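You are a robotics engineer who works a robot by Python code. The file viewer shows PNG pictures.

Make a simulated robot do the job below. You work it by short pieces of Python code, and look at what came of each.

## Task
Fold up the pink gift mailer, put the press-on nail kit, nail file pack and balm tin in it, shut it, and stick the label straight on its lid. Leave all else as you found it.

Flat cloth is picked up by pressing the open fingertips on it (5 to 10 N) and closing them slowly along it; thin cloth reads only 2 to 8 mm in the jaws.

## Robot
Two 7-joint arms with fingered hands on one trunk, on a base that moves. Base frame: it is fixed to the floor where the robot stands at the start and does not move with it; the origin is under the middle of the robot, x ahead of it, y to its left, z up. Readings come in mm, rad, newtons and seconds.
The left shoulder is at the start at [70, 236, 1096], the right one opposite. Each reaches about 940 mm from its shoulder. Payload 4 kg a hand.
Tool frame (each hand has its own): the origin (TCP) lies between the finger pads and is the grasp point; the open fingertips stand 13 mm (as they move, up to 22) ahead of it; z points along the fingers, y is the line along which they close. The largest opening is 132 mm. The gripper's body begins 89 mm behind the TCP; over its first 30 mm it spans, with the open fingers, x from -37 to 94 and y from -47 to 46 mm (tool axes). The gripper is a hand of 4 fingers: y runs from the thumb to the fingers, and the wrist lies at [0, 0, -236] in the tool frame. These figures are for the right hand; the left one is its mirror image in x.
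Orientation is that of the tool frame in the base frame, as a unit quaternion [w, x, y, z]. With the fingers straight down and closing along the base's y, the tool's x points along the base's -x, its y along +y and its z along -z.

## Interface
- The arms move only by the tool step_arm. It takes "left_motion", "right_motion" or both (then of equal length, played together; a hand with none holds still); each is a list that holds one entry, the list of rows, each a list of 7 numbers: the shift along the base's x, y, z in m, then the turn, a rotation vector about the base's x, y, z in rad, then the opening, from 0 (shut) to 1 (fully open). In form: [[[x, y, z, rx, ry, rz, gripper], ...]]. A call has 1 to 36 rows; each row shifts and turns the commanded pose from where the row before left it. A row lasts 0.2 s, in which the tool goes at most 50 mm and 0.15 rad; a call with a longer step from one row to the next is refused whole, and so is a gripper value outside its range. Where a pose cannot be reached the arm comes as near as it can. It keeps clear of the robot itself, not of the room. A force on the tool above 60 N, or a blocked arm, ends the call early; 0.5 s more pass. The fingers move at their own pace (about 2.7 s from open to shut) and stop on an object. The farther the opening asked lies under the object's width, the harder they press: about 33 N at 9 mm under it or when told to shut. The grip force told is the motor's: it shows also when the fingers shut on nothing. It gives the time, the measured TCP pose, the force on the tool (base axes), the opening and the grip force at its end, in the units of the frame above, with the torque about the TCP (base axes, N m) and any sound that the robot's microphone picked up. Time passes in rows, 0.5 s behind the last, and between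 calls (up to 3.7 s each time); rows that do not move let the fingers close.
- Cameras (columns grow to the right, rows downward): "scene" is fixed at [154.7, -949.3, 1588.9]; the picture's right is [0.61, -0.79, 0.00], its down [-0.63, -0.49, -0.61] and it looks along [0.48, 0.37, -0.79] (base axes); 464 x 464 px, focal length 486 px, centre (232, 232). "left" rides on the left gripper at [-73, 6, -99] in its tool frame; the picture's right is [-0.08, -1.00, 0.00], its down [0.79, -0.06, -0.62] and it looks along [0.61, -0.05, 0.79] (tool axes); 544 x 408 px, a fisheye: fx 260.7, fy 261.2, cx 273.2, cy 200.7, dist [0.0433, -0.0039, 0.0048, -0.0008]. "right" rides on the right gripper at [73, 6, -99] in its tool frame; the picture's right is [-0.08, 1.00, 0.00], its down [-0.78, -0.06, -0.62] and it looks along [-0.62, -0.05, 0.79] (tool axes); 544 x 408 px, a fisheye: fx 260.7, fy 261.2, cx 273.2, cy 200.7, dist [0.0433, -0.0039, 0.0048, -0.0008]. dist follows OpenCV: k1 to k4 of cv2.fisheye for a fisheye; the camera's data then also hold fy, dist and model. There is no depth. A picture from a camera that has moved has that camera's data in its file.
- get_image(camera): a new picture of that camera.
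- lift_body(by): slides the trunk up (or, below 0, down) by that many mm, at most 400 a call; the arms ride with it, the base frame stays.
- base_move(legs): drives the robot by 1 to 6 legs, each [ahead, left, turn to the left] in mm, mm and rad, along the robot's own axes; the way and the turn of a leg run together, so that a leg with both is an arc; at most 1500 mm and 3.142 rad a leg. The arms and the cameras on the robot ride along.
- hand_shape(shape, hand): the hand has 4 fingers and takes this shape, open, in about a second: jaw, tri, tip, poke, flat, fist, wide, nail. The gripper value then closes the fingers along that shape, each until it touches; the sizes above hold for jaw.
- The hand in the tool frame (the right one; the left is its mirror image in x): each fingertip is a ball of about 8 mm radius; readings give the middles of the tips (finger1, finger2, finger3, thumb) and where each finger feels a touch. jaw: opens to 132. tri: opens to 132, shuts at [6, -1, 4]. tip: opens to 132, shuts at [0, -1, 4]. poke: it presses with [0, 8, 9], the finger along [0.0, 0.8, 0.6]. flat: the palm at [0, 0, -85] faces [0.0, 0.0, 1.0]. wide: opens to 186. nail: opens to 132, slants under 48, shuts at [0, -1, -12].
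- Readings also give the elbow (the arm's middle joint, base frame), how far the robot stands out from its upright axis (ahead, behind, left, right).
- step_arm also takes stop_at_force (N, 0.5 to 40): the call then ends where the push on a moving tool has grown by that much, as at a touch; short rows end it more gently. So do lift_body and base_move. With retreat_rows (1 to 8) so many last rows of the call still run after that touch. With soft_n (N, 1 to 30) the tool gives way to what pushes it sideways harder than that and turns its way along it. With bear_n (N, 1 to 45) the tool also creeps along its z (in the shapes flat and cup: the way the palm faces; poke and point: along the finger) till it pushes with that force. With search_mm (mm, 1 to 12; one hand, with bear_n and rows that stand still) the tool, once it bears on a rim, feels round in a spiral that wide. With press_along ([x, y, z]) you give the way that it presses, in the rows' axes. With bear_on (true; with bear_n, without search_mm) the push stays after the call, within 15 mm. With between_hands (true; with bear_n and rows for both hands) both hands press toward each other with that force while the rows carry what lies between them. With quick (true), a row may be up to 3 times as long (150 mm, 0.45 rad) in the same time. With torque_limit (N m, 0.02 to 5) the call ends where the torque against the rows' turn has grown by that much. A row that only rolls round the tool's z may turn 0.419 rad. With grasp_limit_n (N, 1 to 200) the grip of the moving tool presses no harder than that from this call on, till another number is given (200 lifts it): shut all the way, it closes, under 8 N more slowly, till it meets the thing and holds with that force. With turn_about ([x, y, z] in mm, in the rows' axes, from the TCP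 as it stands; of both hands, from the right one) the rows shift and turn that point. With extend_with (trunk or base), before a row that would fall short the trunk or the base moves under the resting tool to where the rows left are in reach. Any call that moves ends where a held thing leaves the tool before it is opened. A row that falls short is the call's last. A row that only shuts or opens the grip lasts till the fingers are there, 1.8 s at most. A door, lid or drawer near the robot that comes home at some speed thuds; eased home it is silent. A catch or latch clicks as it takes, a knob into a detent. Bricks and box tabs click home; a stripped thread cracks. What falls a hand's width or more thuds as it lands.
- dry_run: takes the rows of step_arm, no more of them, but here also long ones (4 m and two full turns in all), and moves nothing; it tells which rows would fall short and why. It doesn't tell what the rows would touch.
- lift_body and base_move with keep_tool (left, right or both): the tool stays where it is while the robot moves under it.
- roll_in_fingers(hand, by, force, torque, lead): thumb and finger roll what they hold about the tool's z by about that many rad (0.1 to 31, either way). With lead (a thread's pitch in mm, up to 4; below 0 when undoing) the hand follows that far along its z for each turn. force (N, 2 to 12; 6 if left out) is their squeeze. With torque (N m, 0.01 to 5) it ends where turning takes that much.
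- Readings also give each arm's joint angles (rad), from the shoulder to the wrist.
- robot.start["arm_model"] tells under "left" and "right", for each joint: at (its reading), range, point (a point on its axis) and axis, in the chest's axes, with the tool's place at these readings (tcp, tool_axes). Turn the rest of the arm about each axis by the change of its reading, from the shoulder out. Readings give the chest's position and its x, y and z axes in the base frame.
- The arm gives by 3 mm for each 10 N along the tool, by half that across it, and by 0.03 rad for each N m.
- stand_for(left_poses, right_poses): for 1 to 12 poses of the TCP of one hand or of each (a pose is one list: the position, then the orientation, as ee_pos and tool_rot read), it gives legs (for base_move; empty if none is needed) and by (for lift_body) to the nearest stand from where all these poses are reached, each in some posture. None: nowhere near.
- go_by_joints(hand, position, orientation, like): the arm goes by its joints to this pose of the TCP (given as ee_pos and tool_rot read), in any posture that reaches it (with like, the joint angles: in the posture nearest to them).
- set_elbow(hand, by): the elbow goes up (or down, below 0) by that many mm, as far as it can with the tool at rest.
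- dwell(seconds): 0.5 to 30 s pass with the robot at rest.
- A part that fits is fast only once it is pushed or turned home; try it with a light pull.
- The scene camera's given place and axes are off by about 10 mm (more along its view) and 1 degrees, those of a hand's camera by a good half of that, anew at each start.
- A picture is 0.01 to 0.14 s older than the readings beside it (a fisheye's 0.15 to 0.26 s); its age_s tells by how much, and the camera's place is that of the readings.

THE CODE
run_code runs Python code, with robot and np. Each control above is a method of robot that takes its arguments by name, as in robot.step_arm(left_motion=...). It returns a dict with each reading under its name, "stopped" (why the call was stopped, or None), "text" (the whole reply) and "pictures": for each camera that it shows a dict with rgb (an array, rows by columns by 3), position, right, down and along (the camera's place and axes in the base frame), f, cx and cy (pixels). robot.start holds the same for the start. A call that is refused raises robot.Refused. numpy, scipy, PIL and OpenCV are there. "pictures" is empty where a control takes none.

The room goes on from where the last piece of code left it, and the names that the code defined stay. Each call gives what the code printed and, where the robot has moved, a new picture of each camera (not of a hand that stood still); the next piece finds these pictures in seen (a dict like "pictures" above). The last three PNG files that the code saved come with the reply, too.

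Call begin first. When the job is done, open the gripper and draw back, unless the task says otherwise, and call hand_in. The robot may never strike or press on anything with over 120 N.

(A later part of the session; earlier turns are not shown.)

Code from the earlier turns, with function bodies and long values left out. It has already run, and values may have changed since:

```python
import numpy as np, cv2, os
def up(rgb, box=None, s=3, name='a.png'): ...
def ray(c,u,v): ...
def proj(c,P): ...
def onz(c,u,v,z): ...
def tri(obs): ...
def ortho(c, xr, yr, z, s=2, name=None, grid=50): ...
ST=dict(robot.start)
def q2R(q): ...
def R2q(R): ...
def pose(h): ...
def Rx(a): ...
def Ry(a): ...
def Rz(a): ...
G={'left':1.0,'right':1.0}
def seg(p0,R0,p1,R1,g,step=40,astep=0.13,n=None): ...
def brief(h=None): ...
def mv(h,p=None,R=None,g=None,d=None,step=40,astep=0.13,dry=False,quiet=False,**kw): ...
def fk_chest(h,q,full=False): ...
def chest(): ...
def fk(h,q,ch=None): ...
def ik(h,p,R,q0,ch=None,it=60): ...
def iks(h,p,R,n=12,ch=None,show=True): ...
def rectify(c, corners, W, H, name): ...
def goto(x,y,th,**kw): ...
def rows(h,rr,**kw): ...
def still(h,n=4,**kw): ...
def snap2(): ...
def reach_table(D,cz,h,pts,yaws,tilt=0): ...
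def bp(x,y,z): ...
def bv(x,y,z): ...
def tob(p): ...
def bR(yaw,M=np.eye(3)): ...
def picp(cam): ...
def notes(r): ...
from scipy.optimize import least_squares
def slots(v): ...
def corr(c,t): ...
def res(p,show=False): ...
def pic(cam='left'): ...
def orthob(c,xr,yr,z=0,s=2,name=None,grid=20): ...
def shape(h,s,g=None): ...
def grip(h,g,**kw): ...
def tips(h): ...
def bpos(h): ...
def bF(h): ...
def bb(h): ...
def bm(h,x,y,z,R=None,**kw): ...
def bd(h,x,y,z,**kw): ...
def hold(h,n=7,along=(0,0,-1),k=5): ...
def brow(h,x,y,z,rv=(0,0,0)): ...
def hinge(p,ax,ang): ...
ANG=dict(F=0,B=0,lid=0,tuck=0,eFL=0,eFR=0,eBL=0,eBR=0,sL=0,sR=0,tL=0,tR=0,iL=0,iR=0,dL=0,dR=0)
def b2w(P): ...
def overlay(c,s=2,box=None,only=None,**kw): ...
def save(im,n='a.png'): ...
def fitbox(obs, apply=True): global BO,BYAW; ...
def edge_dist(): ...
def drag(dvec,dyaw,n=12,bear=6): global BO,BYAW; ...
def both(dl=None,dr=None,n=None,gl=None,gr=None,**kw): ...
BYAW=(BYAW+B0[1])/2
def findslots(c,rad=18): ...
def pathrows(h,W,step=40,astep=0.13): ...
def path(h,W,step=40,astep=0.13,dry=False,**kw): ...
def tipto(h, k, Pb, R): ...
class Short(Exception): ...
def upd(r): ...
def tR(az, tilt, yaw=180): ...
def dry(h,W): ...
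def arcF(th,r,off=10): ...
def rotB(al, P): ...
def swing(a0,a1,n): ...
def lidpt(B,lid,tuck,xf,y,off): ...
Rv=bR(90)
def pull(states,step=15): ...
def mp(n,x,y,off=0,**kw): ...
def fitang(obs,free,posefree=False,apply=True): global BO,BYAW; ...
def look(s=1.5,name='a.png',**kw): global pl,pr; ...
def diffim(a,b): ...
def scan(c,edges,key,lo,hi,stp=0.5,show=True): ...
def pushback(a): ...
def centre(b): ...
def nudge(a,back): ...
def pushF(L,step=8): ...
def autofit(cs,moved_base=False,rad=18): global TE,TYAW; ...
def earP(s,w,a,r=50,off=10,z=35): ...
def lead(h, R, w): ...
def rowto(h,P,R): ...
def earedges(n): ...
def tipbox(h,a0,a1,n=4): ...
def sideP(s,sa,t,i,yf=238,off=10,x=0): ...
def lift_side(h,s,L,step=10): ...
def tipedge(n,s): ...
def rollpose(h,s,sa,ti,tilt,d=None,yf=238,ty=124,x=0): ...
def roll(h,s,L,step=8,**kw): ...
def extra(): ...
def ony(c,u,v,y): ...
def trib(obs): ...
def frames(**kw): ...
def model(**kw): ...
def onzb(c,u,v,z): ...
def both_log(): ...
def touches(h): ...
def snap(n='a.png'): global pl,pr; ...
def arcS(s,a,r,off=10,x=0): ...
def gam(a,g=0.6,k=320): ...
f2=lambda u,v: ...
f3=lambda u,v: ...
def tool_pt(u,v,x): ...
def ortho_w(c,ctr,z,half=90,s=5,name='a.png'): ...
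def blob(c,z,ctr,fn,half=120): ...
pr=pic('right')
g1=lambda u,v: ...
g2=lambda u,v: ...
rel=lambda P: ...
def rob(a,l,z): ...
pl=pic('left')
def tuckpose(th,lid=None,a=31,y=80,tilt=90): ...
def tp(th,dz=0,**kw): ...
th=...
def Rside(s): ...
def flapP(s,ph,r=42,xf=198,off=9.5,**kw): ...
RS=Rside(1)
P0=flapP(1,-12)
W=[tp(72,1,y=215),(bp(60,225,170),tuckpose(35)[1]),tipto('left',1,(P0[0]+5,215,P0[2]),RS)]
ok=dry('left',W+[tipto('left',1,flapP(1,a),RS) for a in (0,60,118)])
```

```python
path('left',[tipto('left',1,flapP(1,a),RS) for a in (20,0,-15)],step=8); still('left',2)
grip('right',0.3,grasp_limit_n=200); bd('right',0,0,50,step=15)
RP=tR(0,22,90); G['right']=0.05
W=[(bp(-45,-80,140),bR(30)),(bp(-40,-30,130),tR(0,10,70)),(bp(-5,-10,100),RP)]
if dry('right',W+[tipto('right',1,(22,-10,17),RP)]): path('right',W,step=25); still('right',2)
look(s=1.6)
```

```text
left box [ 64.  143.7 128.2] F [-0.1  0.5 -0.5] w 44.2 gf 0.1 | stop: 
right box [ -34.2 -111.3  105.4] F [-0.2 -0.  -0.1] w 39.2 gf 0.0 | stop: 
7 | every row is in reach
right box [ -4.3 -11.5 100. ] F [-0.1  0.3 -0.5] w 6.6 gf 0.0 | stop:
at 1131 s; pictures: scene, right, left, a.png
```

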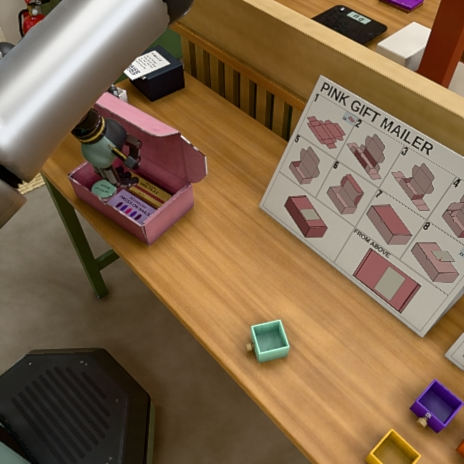

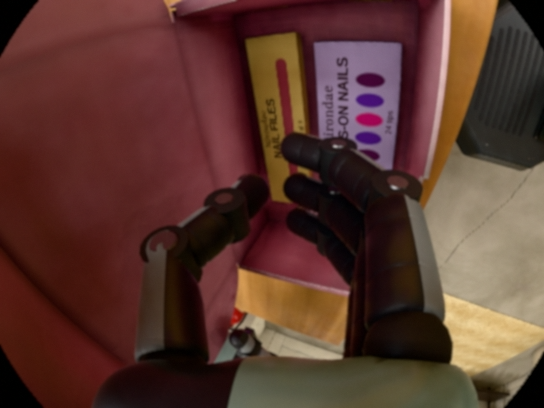

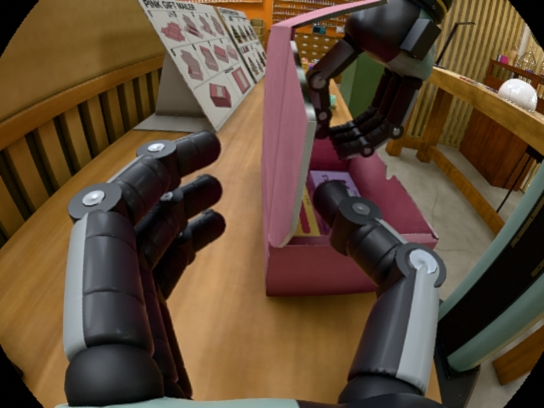

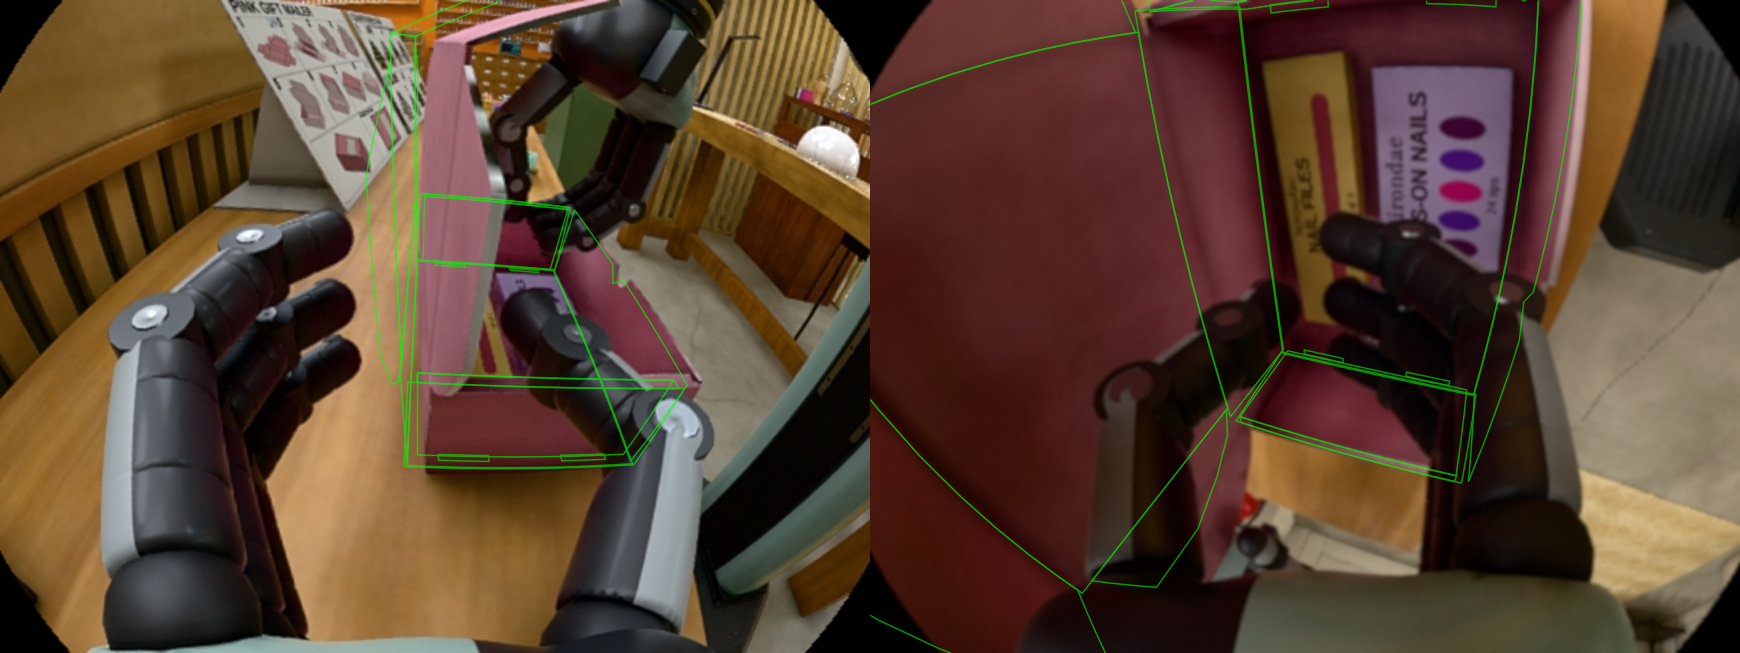

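```python
k=1.6
fitang([(pl,427/k,474/k,'sL',70,113.3),(pl,430/k,398/k,'sL',70,182),(pl,700/k,373/k,'F',-137,110.5),(pl,574/k,212/k,'F',-137,-110.5),(pl,467/k,43/k,'lid',272,102),(pl,434/k,42/k,'lid',272,-102),(pr,(1147-870)/k,22/k,'B',137.5,-110.5)],['lid'],posefree=True)
RP=tR(0,22,90); RS=Rside(1)
path('right',[tipto('right',1,(15,-10,70),RP),tipto('right',1,(22,-10,28),RP)],step=10,stop_at_force=3)
bd('right',0,0,-16,step=3,stop_at_force=3); hold('right',22,k=10); print(tips('right')); touches('right')
look(s=1.6,dL=10)
```

```text
{'lid': np.float64(5.4)} [ 583.  -323.9   -0.8] res [-1.2 -0.1  2.6 -4.6  1.4  6.1  1.1 -1.7  0.6 -3.9  0.1 -3.2 -3.4  0.1]
right box [28.8 -9.1 33.6] F [-0.3  0.7  0.6] w 6.6 gf 0.0 | stop: 
right box [29.7 -8.  28.1] F [0.4 0.  2.4] w 5.4 gf 0.1 | stop: stopped in row 5 (right hand): the force on the tool changed by as muc
right box [29.9 -7.5 27.7] F [-3.8 -2.5 19.9] w 5.3 gf 0.0 | stop: 
[[ 21.9 -30.   18.9]
 [ 22.4  -7.3  19. ]
 [ 22.8  15.3  18.8]
 [ 42.8  -7.5  29.5]]
right 0 touch [ 25.8 -31.6  11. ] dir [ 0.44 -0.17 -0.88] r 8.9
right 1 touch [26.5 -9.  11.2] dir [ 0.46 -0.19 -0.87] r 8.9
right 2 touch [27.  14.8 10.9] dir [ 0.47 -0.05 -0.88] r 8.9
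at 1138 s; pictures: scene, right, left, a.png
```

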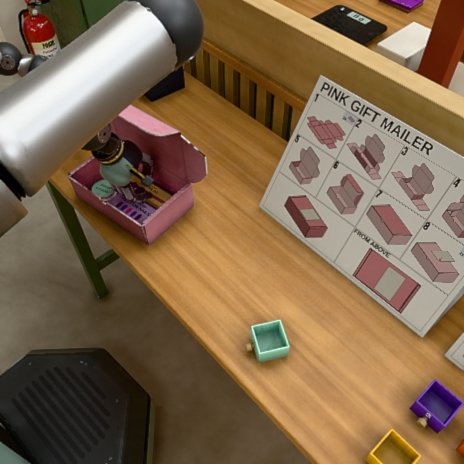

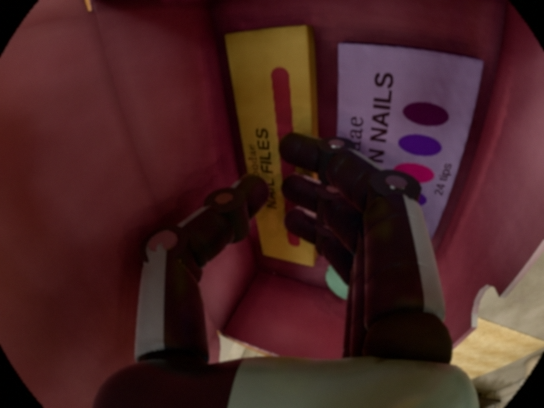

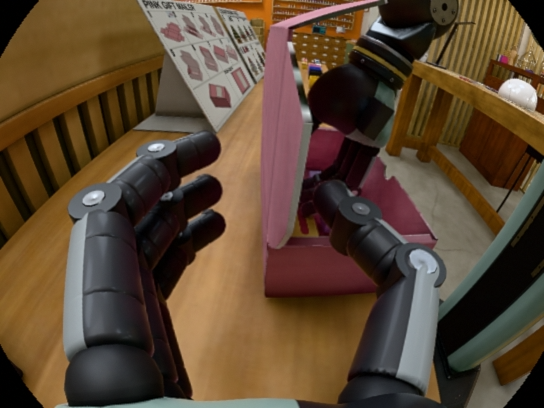

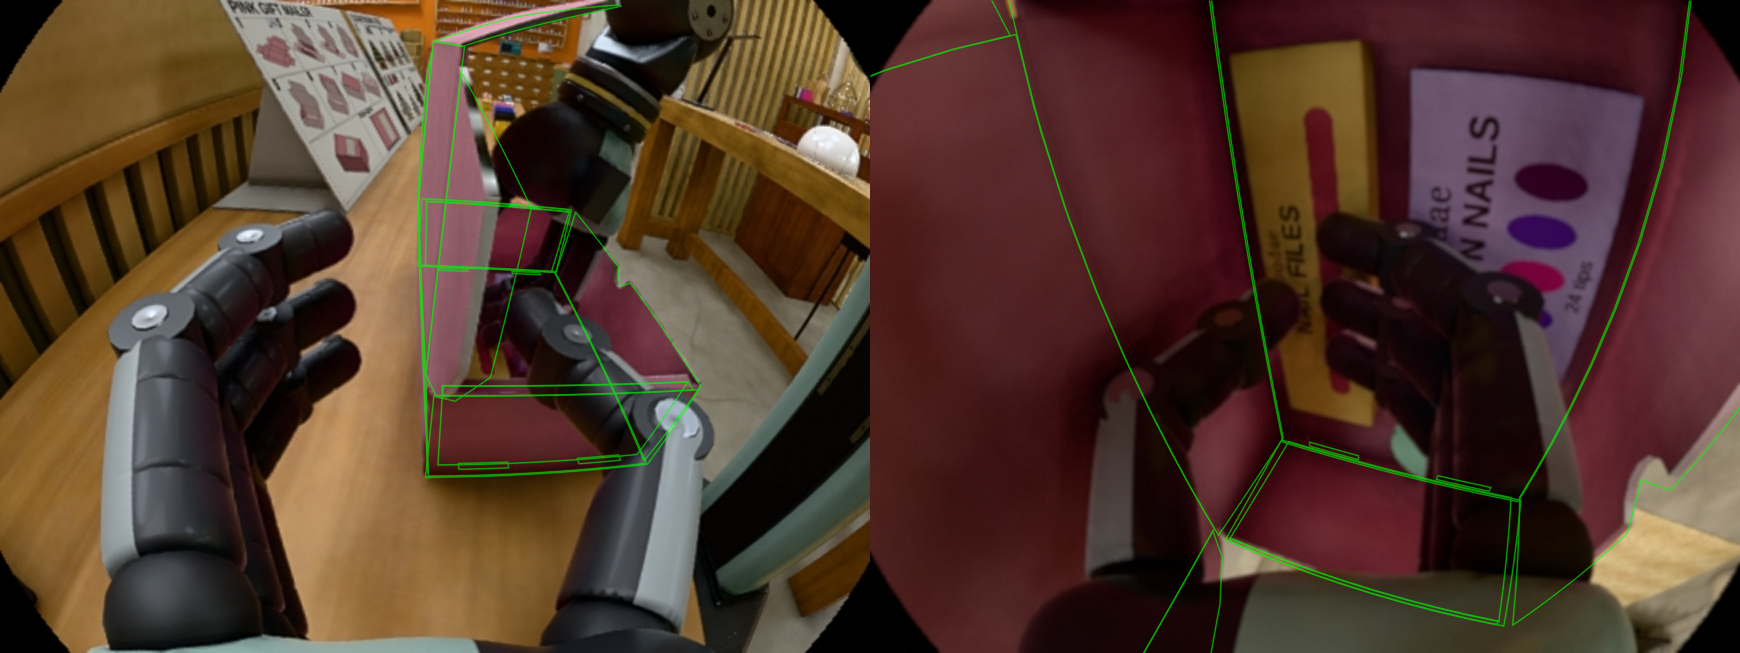

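```python
def sweep(h,s,L,R,step=6,**kw):
    for ph,ld in L:
        r=path(h,[tipto(h,1,flapP(s,ph,lid=ld,**kw),R)],step=step); still(h,3)
        print('   ',ph,'F',bF(h),'f2',tips(h)[1],[None if t is None else 1 for t in (ST.get(h+'_touch') or [])])
        if np.linalg.norm(bF(h))>8 or r['stopped']: break
sweep('left',1,[(0,6),(20,10),(40,12),(60,11)],RS)
look(s=1.6,dL=60,lid=11)
```

```text
left box [ 49.5 147.8 125.2] F [-0.4  0.3  0.3] w 44.2 gf 0.1 | stop: 
    0 F [ 0.3  0.3 -0.3] f2 [ 79.7 144.7 125.8] []
left box [ 30.  147.9 127.8] F [ 2.1 -0.5 -1.1] w 45.1 gf 0.0 | stop: 
    20 F [ 2.3 -0.6 -1. ] f2 [ 60.1 143.1 128.2] [None, None, 1, None]
left box [ 16.9 144.9 126.2] F [ 3.2  0.1 -1.1] w 44.3 gf 0.0 | stop: 
    40 F [2.9 0.1 0.1] f2 [ 47.  140.1 126.3] [None, None, 1, None]
left box [  2.5 134.9 121.7] F [1.3 1.2 1.4] w 43.9 gf 0.2 | stop: 
    60 F [0.6 2.1 0.9] f2 [ 31.8 129.1 122.1] [None, None, 1, None]
at 1147 s; pictures: scene, left, a.png
```

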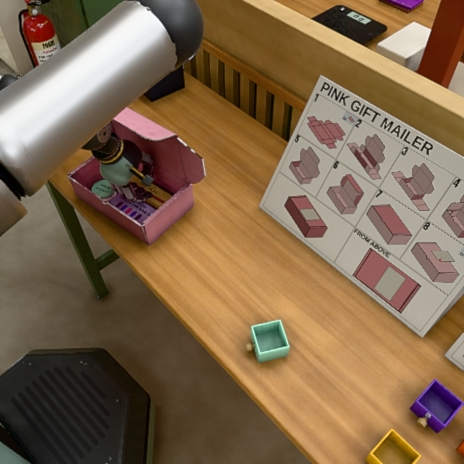

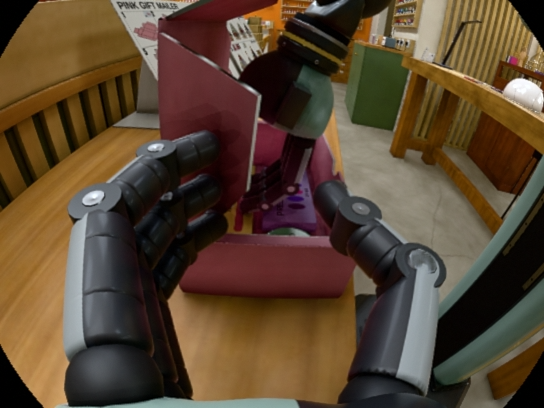

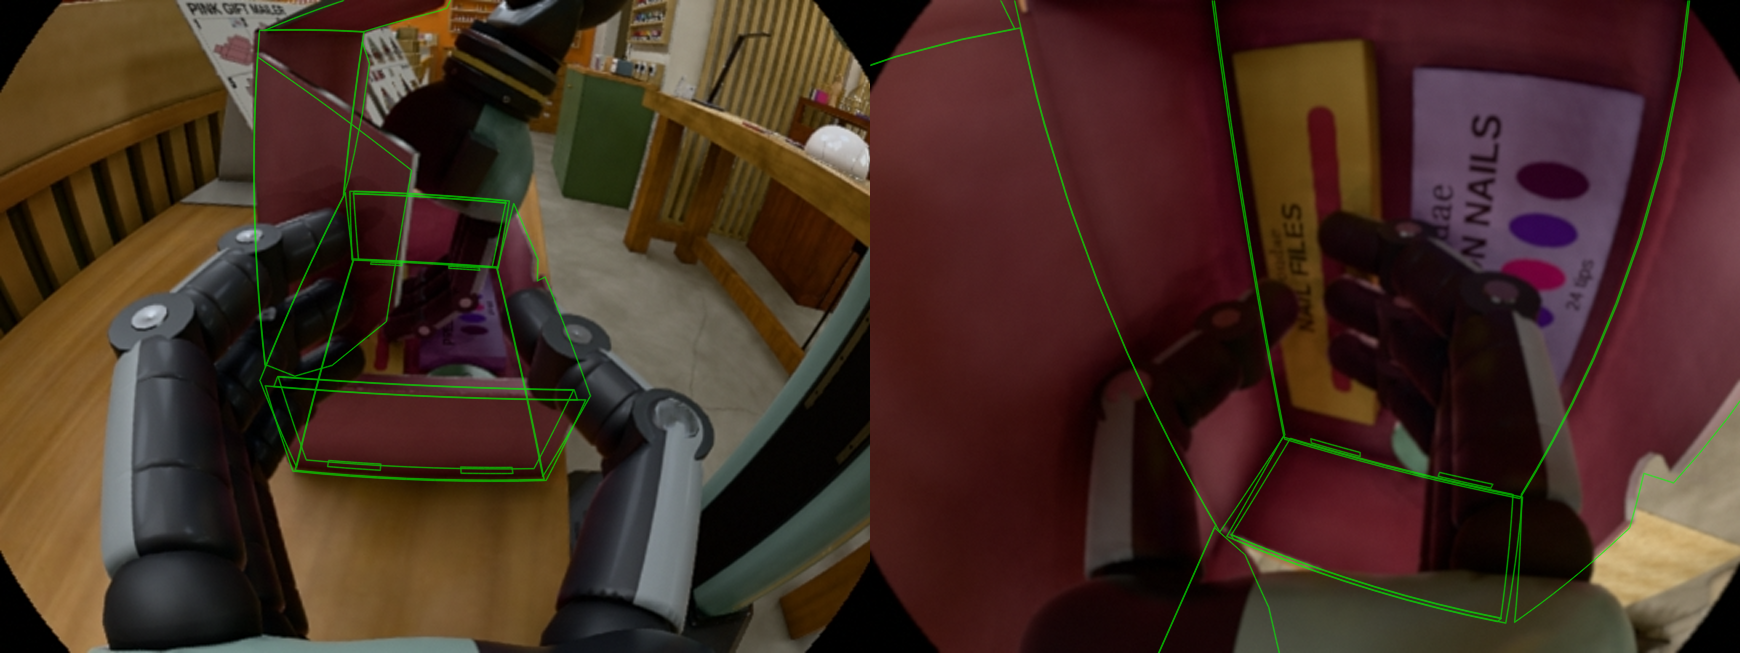

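```python
sweep('left',1,[(80,9),(98,6),(116,3)],RS,xf=203,r=41)
look(s=1.6,dL=116,lid=3)
path('left',[tipto('left',1,flapP(1,a,lid=4,xf=203,r=41),RS) for a in (100,85,70)],step=6)
path('left',[tipto('left',1,(35,190,150),RS)],step=15); still('left',2)
look(s=1.6,dL=86,lid=4,name='b.png')
```

```text
left box [ -1.2 124.  130.5] F [ 0.2  2.3 -1.5] w 44.2 gf 0.1 | stop: 
    80 F [ 0.5  1.9 -0.6] f2 [ 29.3 119.1 130.8] [None, None, 1, None]
left box [  0.1 109.6 130.3] F [0.2 1.5 0. ] w 44.4 gf 0.2 | stop: 
    98 F [ 0.3  1.9 -0.4] f2 [ 29.3 104.7 130.3] [1, None, None, None]
left box [  2.9  95.9 133.6] F [ 0.4  2.2 -1.3] w 43.3 gf 0.1 | stop: 
    116 F [-0.3  2.2 -0.3] f2 [ 31.9  91.1 133.1] [1, None, 1, None]
left box [  9.4 128.2 134.9] F [ 0.5 -0.1  0.1] w 44.4 gf 0.1 | stop: 
left box [  5.  195.6 150.7] F [-0.2 -0.5  0.4] w 44.4 gf 0.1 | stop:
at 1156 s; pictures: scene, left, a.png, b.png
```

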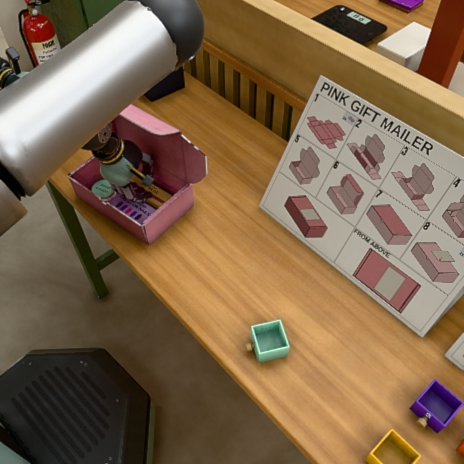

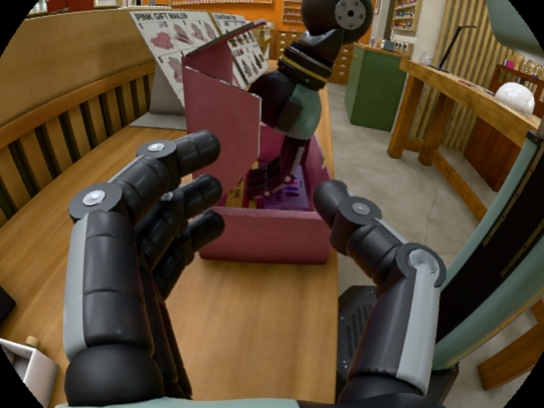

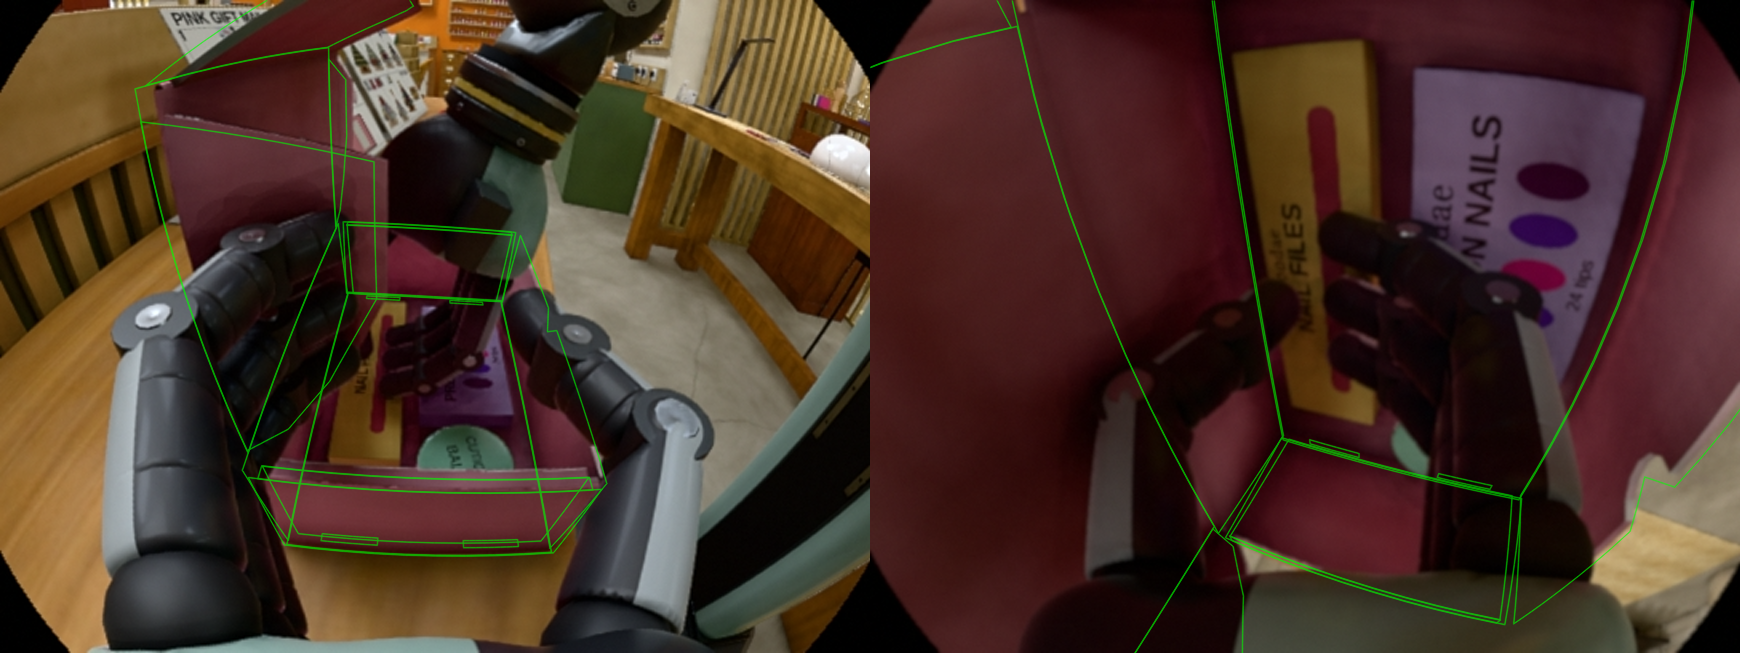

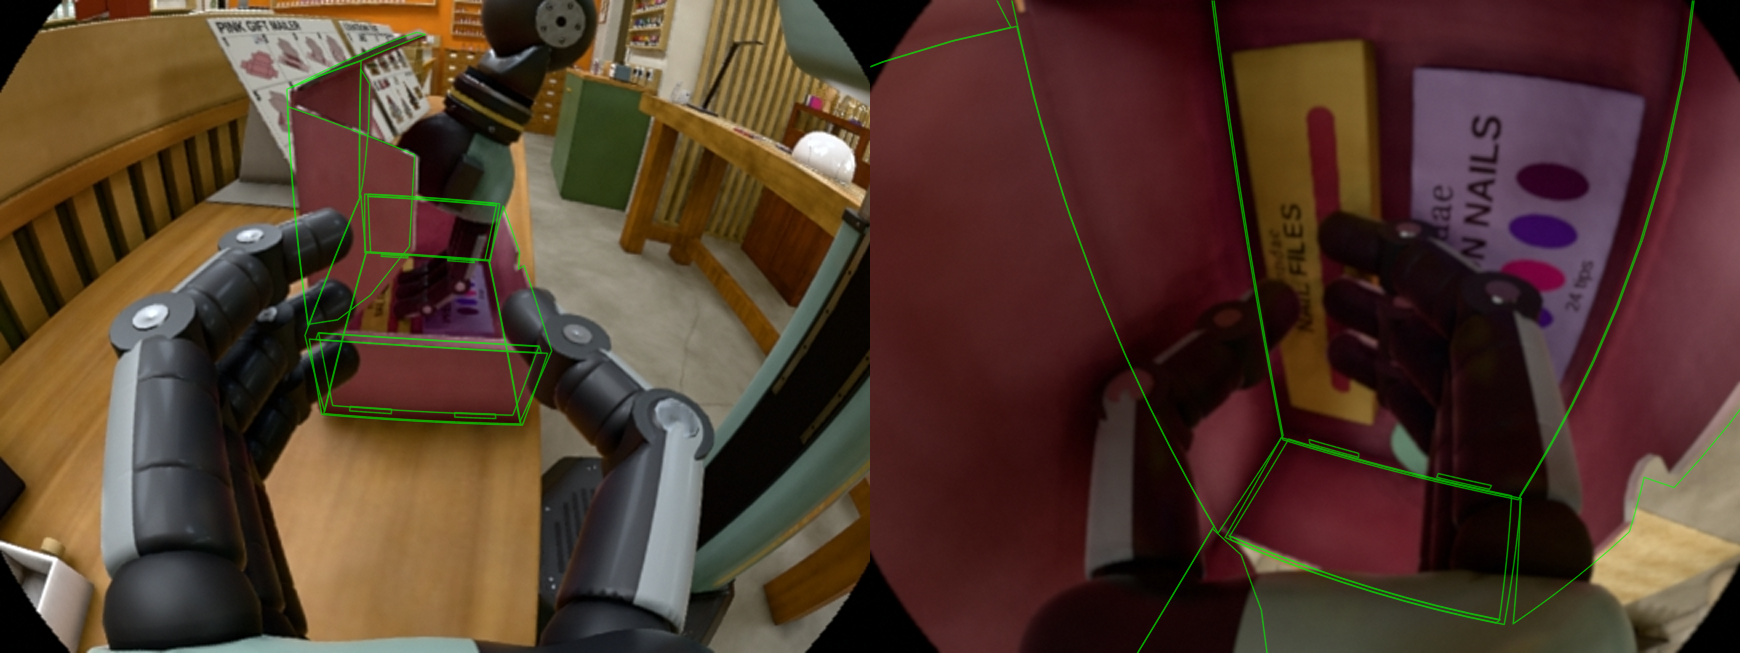

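```python
ANG.update(dL=86,lid=4.5)
bd('right',0,0,12,step=5); 
path('right',[(bp(5,-10,70),RP),(bp(-25,-10,115),RP),(bp(-70,-60,140),RP),(bp(-70,-230,160),Rv)],step=25)
W=[(bp(-20,220,170),tR(-90,70,270)),(bp(-60,200,170),tR(-90,30,270)),(bp(-70,105,150),bR(180))]
if dry('left',W): path('left',W); grip('left',0.9); still('left',2)
look(s=1.6)
up(pl['rgb'],(150,100,400,408),3.3,'b.png')
```

```text
right box [29.7 -7.1 33. ] F [ 1.3 -0.1  2.9] w 7.2 gf 0.0 | stop: 
right box [ -70.8 -231.8  158.4] F [0.1 0.  0.7] w 5.5 gf 0.1 | stop: 
9 | every row is in reach
left box [-67.8 104.8 150.3] F [-1.  -0.7 -0.2] w 44.4 gf 0.2 | stop:
at 1169 s; pictures: scene, right, left, a.png, b.png
```

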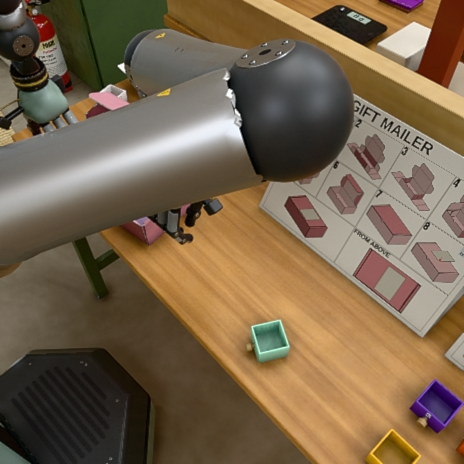

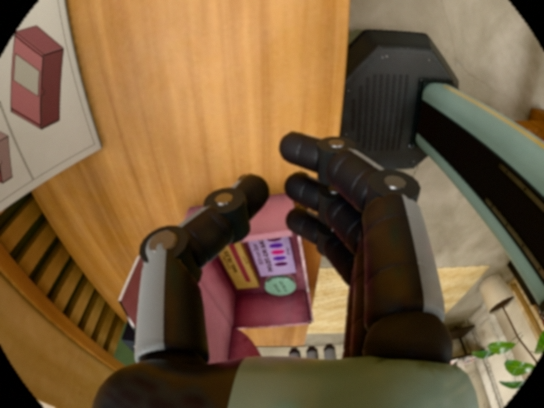

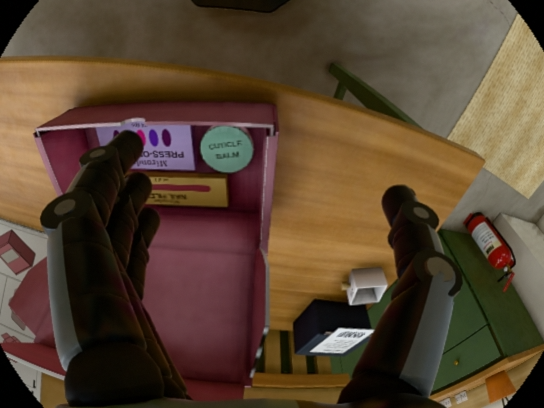

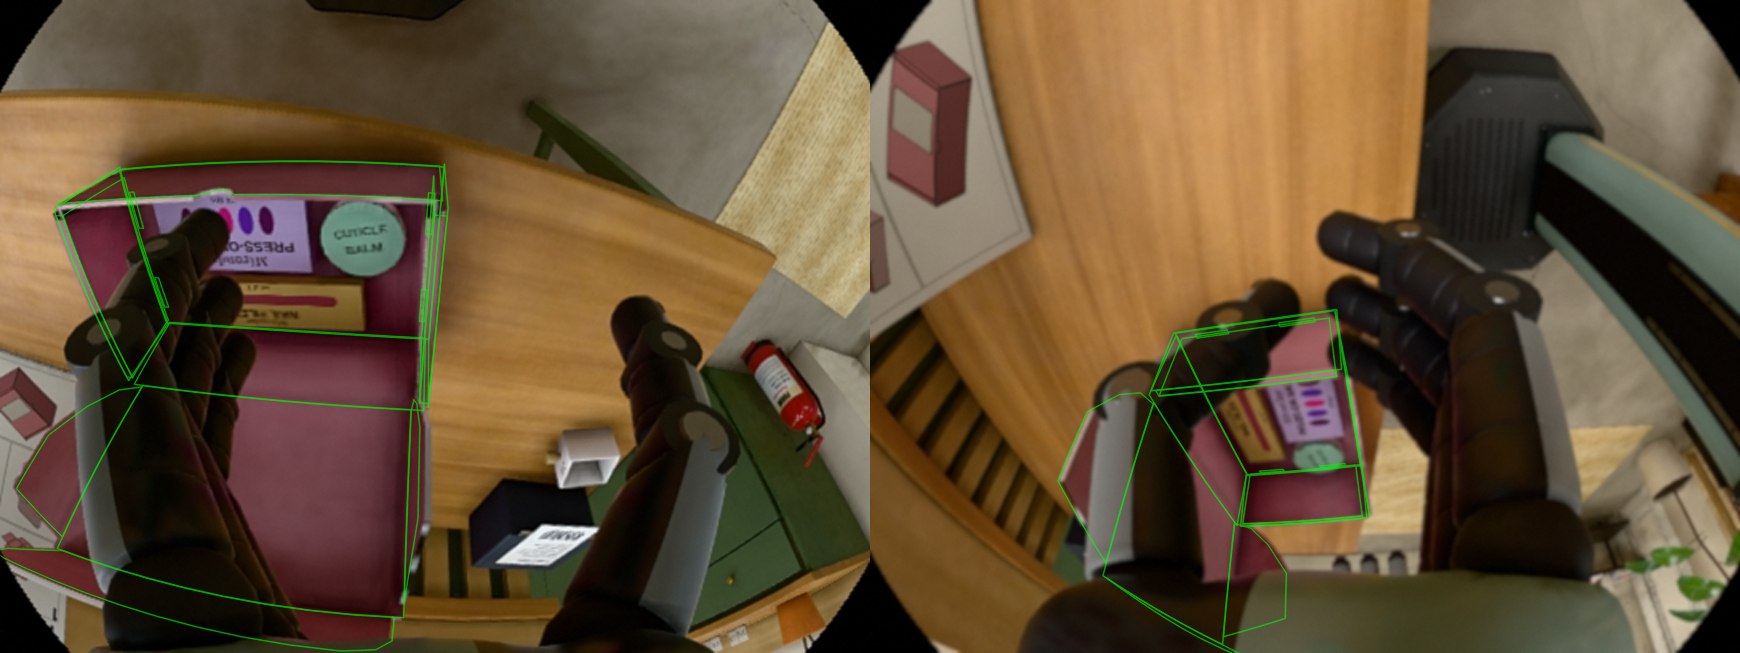

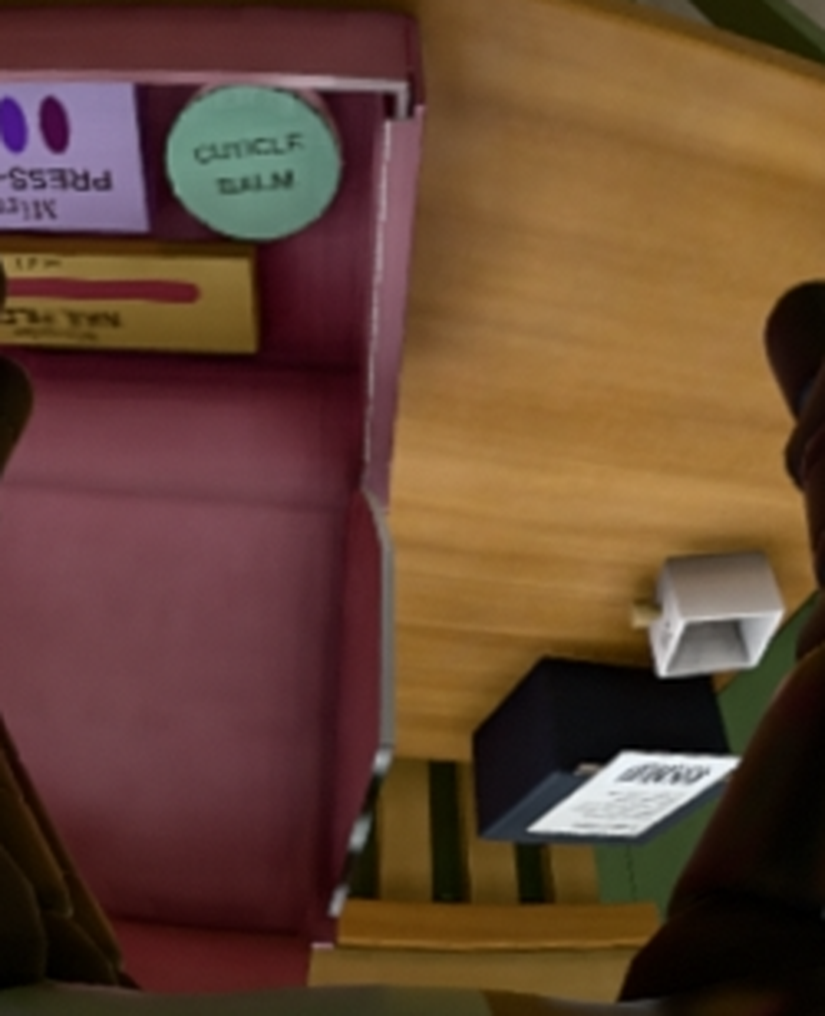

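```python
g=lambda u,v:(pl,150+u/3.3-.35,100+v/3.3-.35)
fitang([(*g(387,750),'dL',244,161),(*g(388,575),'dL',197,161),(*g(337,912),'dL',264,102),(*g(332,946),'lid',272,102),(*g(405,83),'F',-137,110.5),(*g(420,106),'sL',-70,182),(*g(414,17),'sL',-70,113.3),(pl,58/1.6,207/1.6,'F',-137,-110.5),(pl,121/1.6,169/1.6,'sR',-70,-113.3)],['dL','lid','F','sL'],posefree=True)
save(overlay(pl,3.3,(150,100,400,408)))
```

```text
{'dL': np.float64(80.5), 'lid': np.float64(3.3), 'F': np.float64(84.4), 'sL': np.float64(89.9)} [ 585.9 -325.1   -0.4] res [ 0.1  1.6  0.1 -2.7 -0.9  1.2  0.6  0.4  1.4  0.7 -0.   0.4  0.1 -0.7
 -1.5 -0.4 -1.4  1.5]
at 1169 s; pictures: a.png
```

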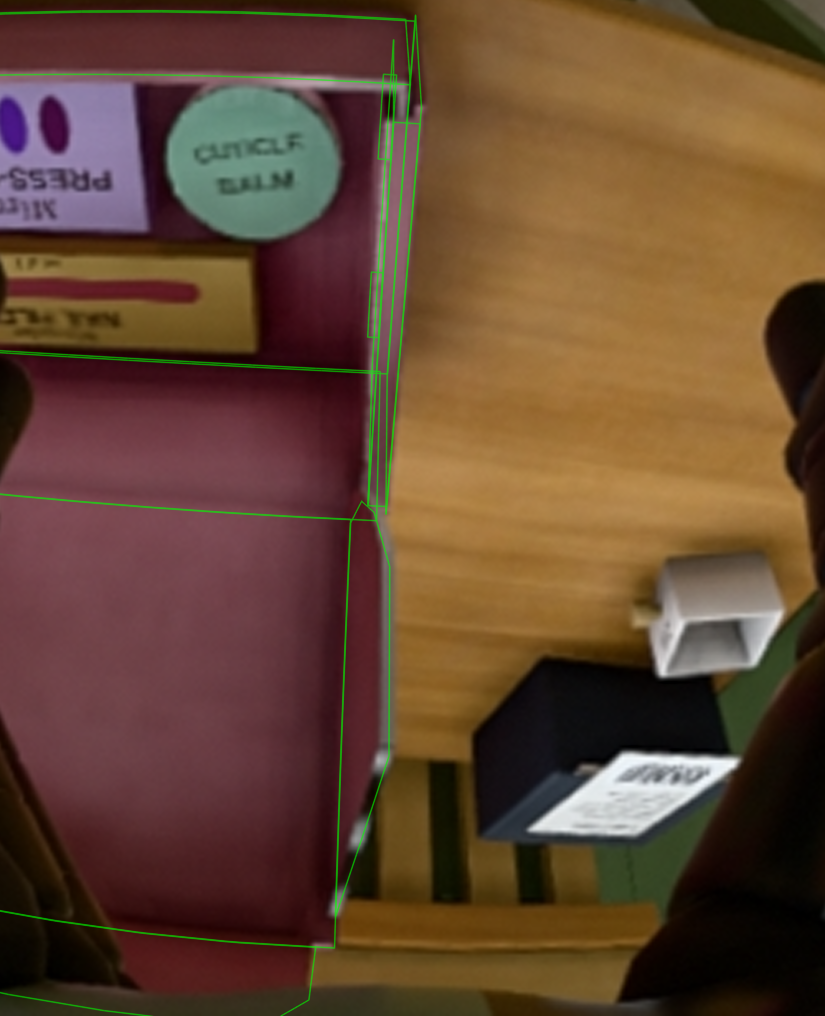

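```python
RP=tR(0,22,90); G['left']=0.05
W=[(bp(-80,60,145),bR(135)),(bp(-75,0,140),tR(0,10,90)),(bp(-25,-8,115),RP),(bp(0,-8,85),RP)]
if dry('left',W+[tipto('left',1,(21,-8,17),RP)]):
    path('left',W,step=25); path('left',[tipto('left',1,(21,-8,28),RP)],step=10,stop_at_force=3)
    bd('left',0,0,-16,step=3,stop_at_force=3); hold('left',22,k=10); print(tips('left'))
RS=Rside(-1); G['right']=0.33
P0=flapP(-1,-14,xf=203)
W=[(bp(-50,-240,170),bR(45)),(bp(-30,-240,170),tR(90,30,270)),(bp(0,-235,160),tR(90,70,270)),tipto('right',1,(P0[0]+3,-205,P0[2]),RS)]
ok=dry('right',W+[tipto('right',1,flapP(-1,a,xf=203),RS) for a in (0,60,124)])
print('wrist',W[-1][0]+W[-1][1]@[0,0,-236])
```

```text
8 | every row is in reach
left box [ -0.4 -10.5  85. ] F [ 0.4 -0.3 -0.2] w 6.7 gf 0.1 | stop: 
left box [29.7 -5.8 35.2] F [-0.3  0.1  0.1] w 6.7 gf 0.1 | stop: 
left box [28.5 -5.5 29.3] F [0.6 0.1 2. ] w 6.2 gf 0.1 | stop: stopped in row 5 (left hand): the force on the tool changed by as much
left box [28.9 -5.7 29.1] F [-2.8  1.5 20.3] w 5.6 gf 0.1 | stop: 
[[ 20.3  17.4  21.3]
 [ 20.3  -5.6  21.3]
 [ 21.3 -28.4  19.8]
 [ 42.4  -5.8  30.7]]
15 | every row is in reach
wrist [ 665.79641027 -772.54841577  916.25165699]
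at 1180 s; pictures: scene, left
```

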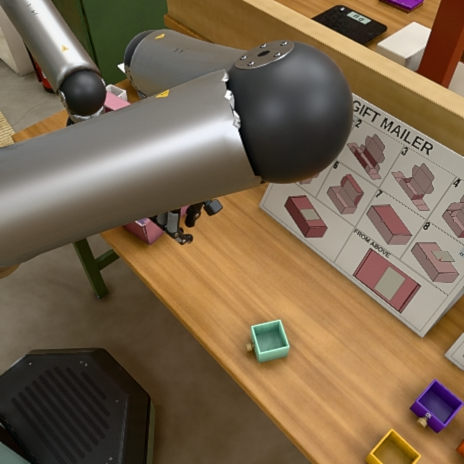

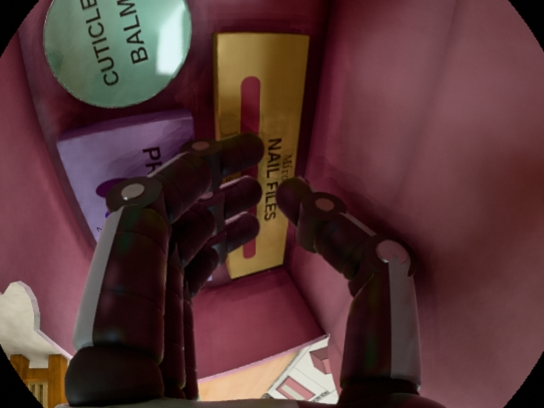

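```python
cs=pic('scene'); B0=np.array([734,-548,781.]); fS=np.array([0.985,-0.174,0])
s=least_squares(lambda p:proj(cs,B0+p[0]*(fS*np.sin(p[1])+[0,0,np.cos(p[1])]))-proj(cs,B0)-(np.array([320,76])-[260,206]),[250,0.5]); print(s.x[0],np.degrees(s.x[1]),s.fun)
nS=-fS*np.cos(s.x[1])+[0,0,np.sin(s.x[1])]
for w in W:
    print([round((w[0]+w[1]@np.array(q)-B0)@nS) for q in [(0,0,-236),(0,0,-160),(-23,55,-45),(-50,0,-130)]])
```

```text
299.88486405935095 29.148593211636477 [0. 0.]
[368, 331, 303, 291]
[318, 292, 252, 238]
[213, 211, 215, 167]
[90, 102, 60, 82]
at 1180 s; pictures: none, as the robot has not moved
```

```python
P0=flapP(-1,-14,xf=203)
W=[(bp(-50,-240,170),bR(45)),(bp(-30,-240,170),tR(90,30,270)),(bp(0,-235,165),tR(90,70,270)),tipto('right',1,(P0[0]-3,-195,P0[2]+10),RS)]
path('right',W); still('right',2)
pr=pic('right'); save(overlay(pr,2),'b.png')
path('right',[tipto('right',1,P0,RS)],step=10,stop_at_force=3)
sweep('right',-1,[(0,5),(20,10),(40,12),(60,11)],RS,xf=203,r=41)
look(s=1.6,dR=60,lid=11)
```

```text
right box [  75.6 -198.5  142.4] F [-0.1 -0.3  0. ] w 42.1 gf 0.0 | stop: 
right box [  62.8 -146.   132.7] F [ 0.5 -0.1 -0.8] w 42.1 gf 0.1 | stop: 
right box [  52.  -147.5  134.9] F [ 0.2  0.5 -0.6] w 42.1 gf 0.1 | stop: 
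    0 F [0.1 0.1 0.2] f2 [  81.7 -142.6  134.2] []
right box [  29.6 -148.1  133.2] F [1.6 0.1 2.3] w 43.0 gf 0.1 | stop: 
    20 F [2.7 0.7 0.8] f2 [  58.4 -143.   133.4] [None, 1, 1, None]
right box [  18.  -144.4  131.4] F [ 3.8  0.2 -0.4] w 42.4 gf 0.0 | stop: 
    40 F [ 3.2 -0.4  0.3] f2 [  47.9 -140.1  131.8] [None, None, 1, None]
right box [   2.3 -135.1  125.3] F [ 1.3 -1.3  0.8] w 42.1 gf 0.1 | stop: 
    60 F [ 1.4 -2.2  0.4] f2 [  32.4 -131.6  126.6] [None, None, 1, None]
at 1198 s; pictures: scene, right, b.png, a.png
```

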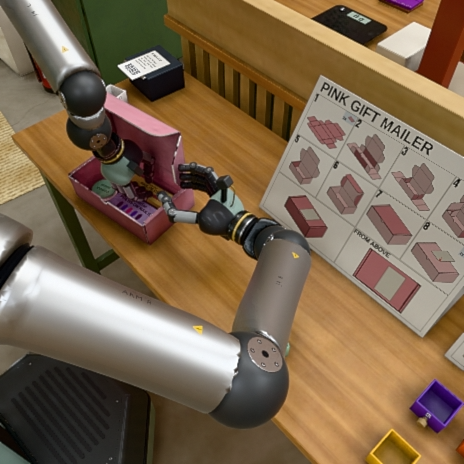

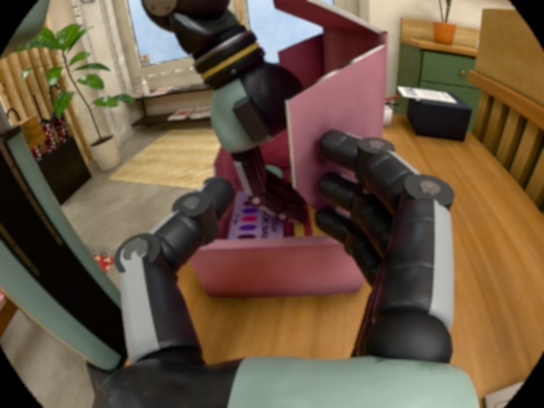

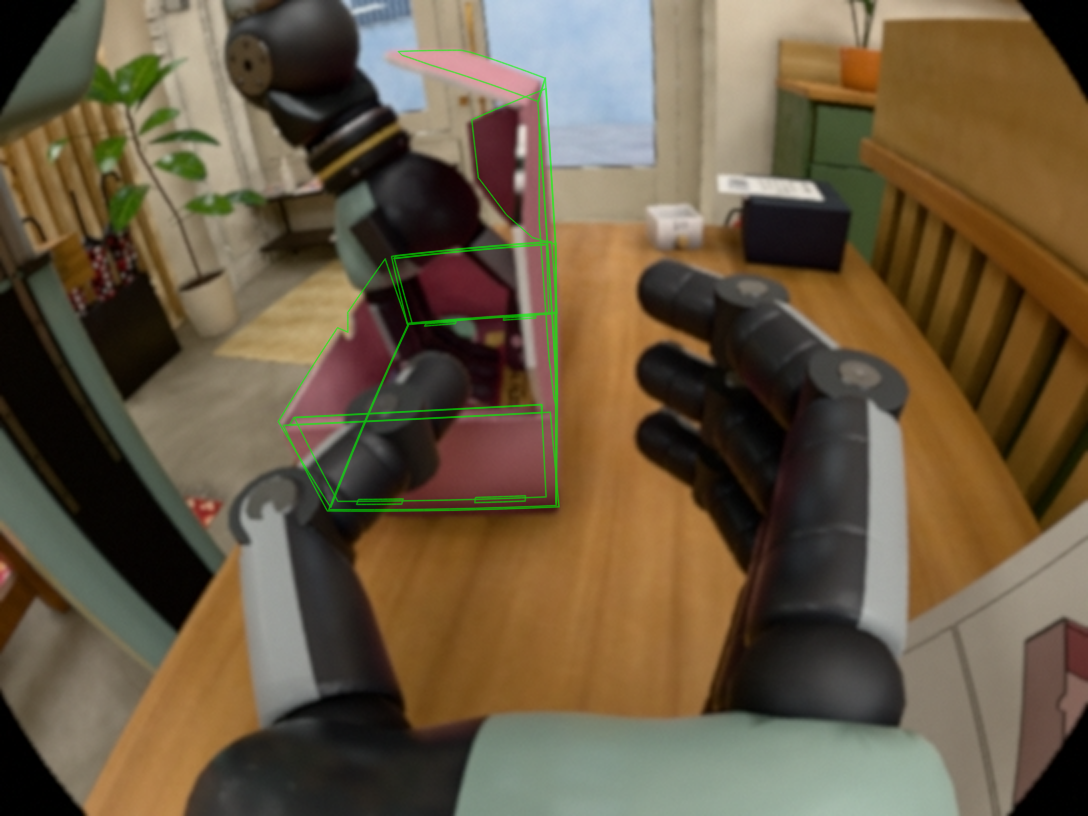

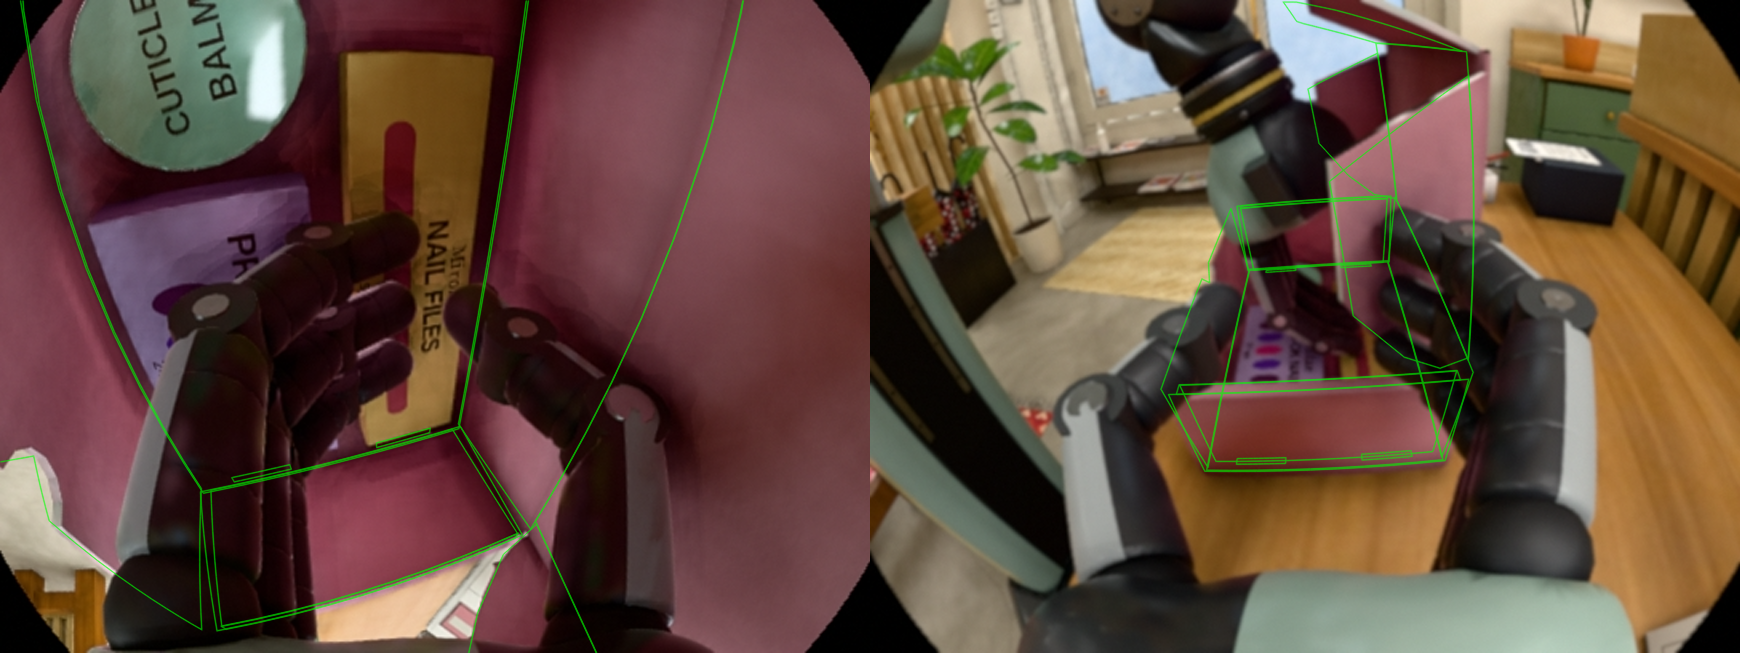

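```python
print(ST['right_elbow'],ST['right_joint angles'])
sweep('right',-1,[(80,8),(98,6),(112,5),(123,4)],RS,xf=203,r=41)
print(ST['right_elbow'])
look(s=1.6,dR=123,lid=4)
path('right',[tipto('right',1,flapP(-1,a,lid=4,xf=203,r=41),RS) for a in (105,88,70)],step=6)
path('right',[tipto('right',1,(35,-190,150),RS)],step=15)
W=[(bp(-20,-220,170),tR(90,70,270)),(bp(-60,-200,170),tR(90,30,270))]
if dry('right',W): path('right',W)
bd('left',0,0,12,step=5)
W=[(bp(0,-8,75),RP),(bp(-25,-8,115),RP),(bp(-80,0,145),tR(0,10,90)),(bp(-90,0,150),bR(135)),(bp(-80,-40,150),bR(180))]
if dry('left',W): path('left',W,step=25); grip('left',0.9); still('left',2)
pl=pic('left'); up(pl['rgb'],(100,90,450,408),3.3,'b.png')
```

```text
[308.0, -823.9, 1085.5] [0.714, 0.951, -1.215, 1.522, -0.529, 1.047, 2.129]
right box [  -0.3 -120.6  130.5] F [ 0.2 -2.2  0.1] w 42.5 gf 0.1 | stop: 
    80 F [-0.1 -2.  -0.4] f2 [  29.8 -116.   130.8] [1, None, 1, None]
right box [  -0.  -109.5  133. ] F [ 0.2 -2.5 -1. ] w 42.9 gf 0.1 | stop: 
    98 F [ 0.1 -2.3 -0.4] f2 [  30.1 -104.9  133.3] [None, None, 1, None]
right box [  0.4 -98.8 131.5] F [-0.3 -2.   0.1] w 43.2 gf 0.0 | stop: 
    112 F [-0.5 -1.9 -0.2] f2 [ 29.9 -93.9 131.4] [1, None, 1, None]
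right box [  5.1 -90.8 133.7] F [-0.6 -1.7 -0.7] w 42.5 gf 0.0 | stop: 
    123 F [-0.7 -2.6 -0.1] f2 [ 33.2 -85.9 133.4] [None, None, 1, None]
[313.2, -814.1, 1074.4]
right box [   9.  -128.5  131.5] F [-0.6  0.7 -0.2] w 42.7 gf 0.1 | stop: 
right box [   5.6 -194.5  152.3] F [-0.2  0.1 -0.3] w 42.7 gf 0.0 | stop: 
6 | every row is in reach
right box [ -60.8 -199.3  171.8] F [ 0.  -0.1 -0.2] w 42.7 gf 0.1 | stop: 
left box [28.9 -5.4 33.3] F [0.7 0.  2.9] w 6.0 gf 0.3 | stop: 
8 | every row is in reach
left box [-77.9 -39.3 148.7] F [ 0.3 -0.5 -0.5] w 6.6 gf 0.0 | stop:
at 1223 s; pictures: scene, right, left, a.png, b.png
```

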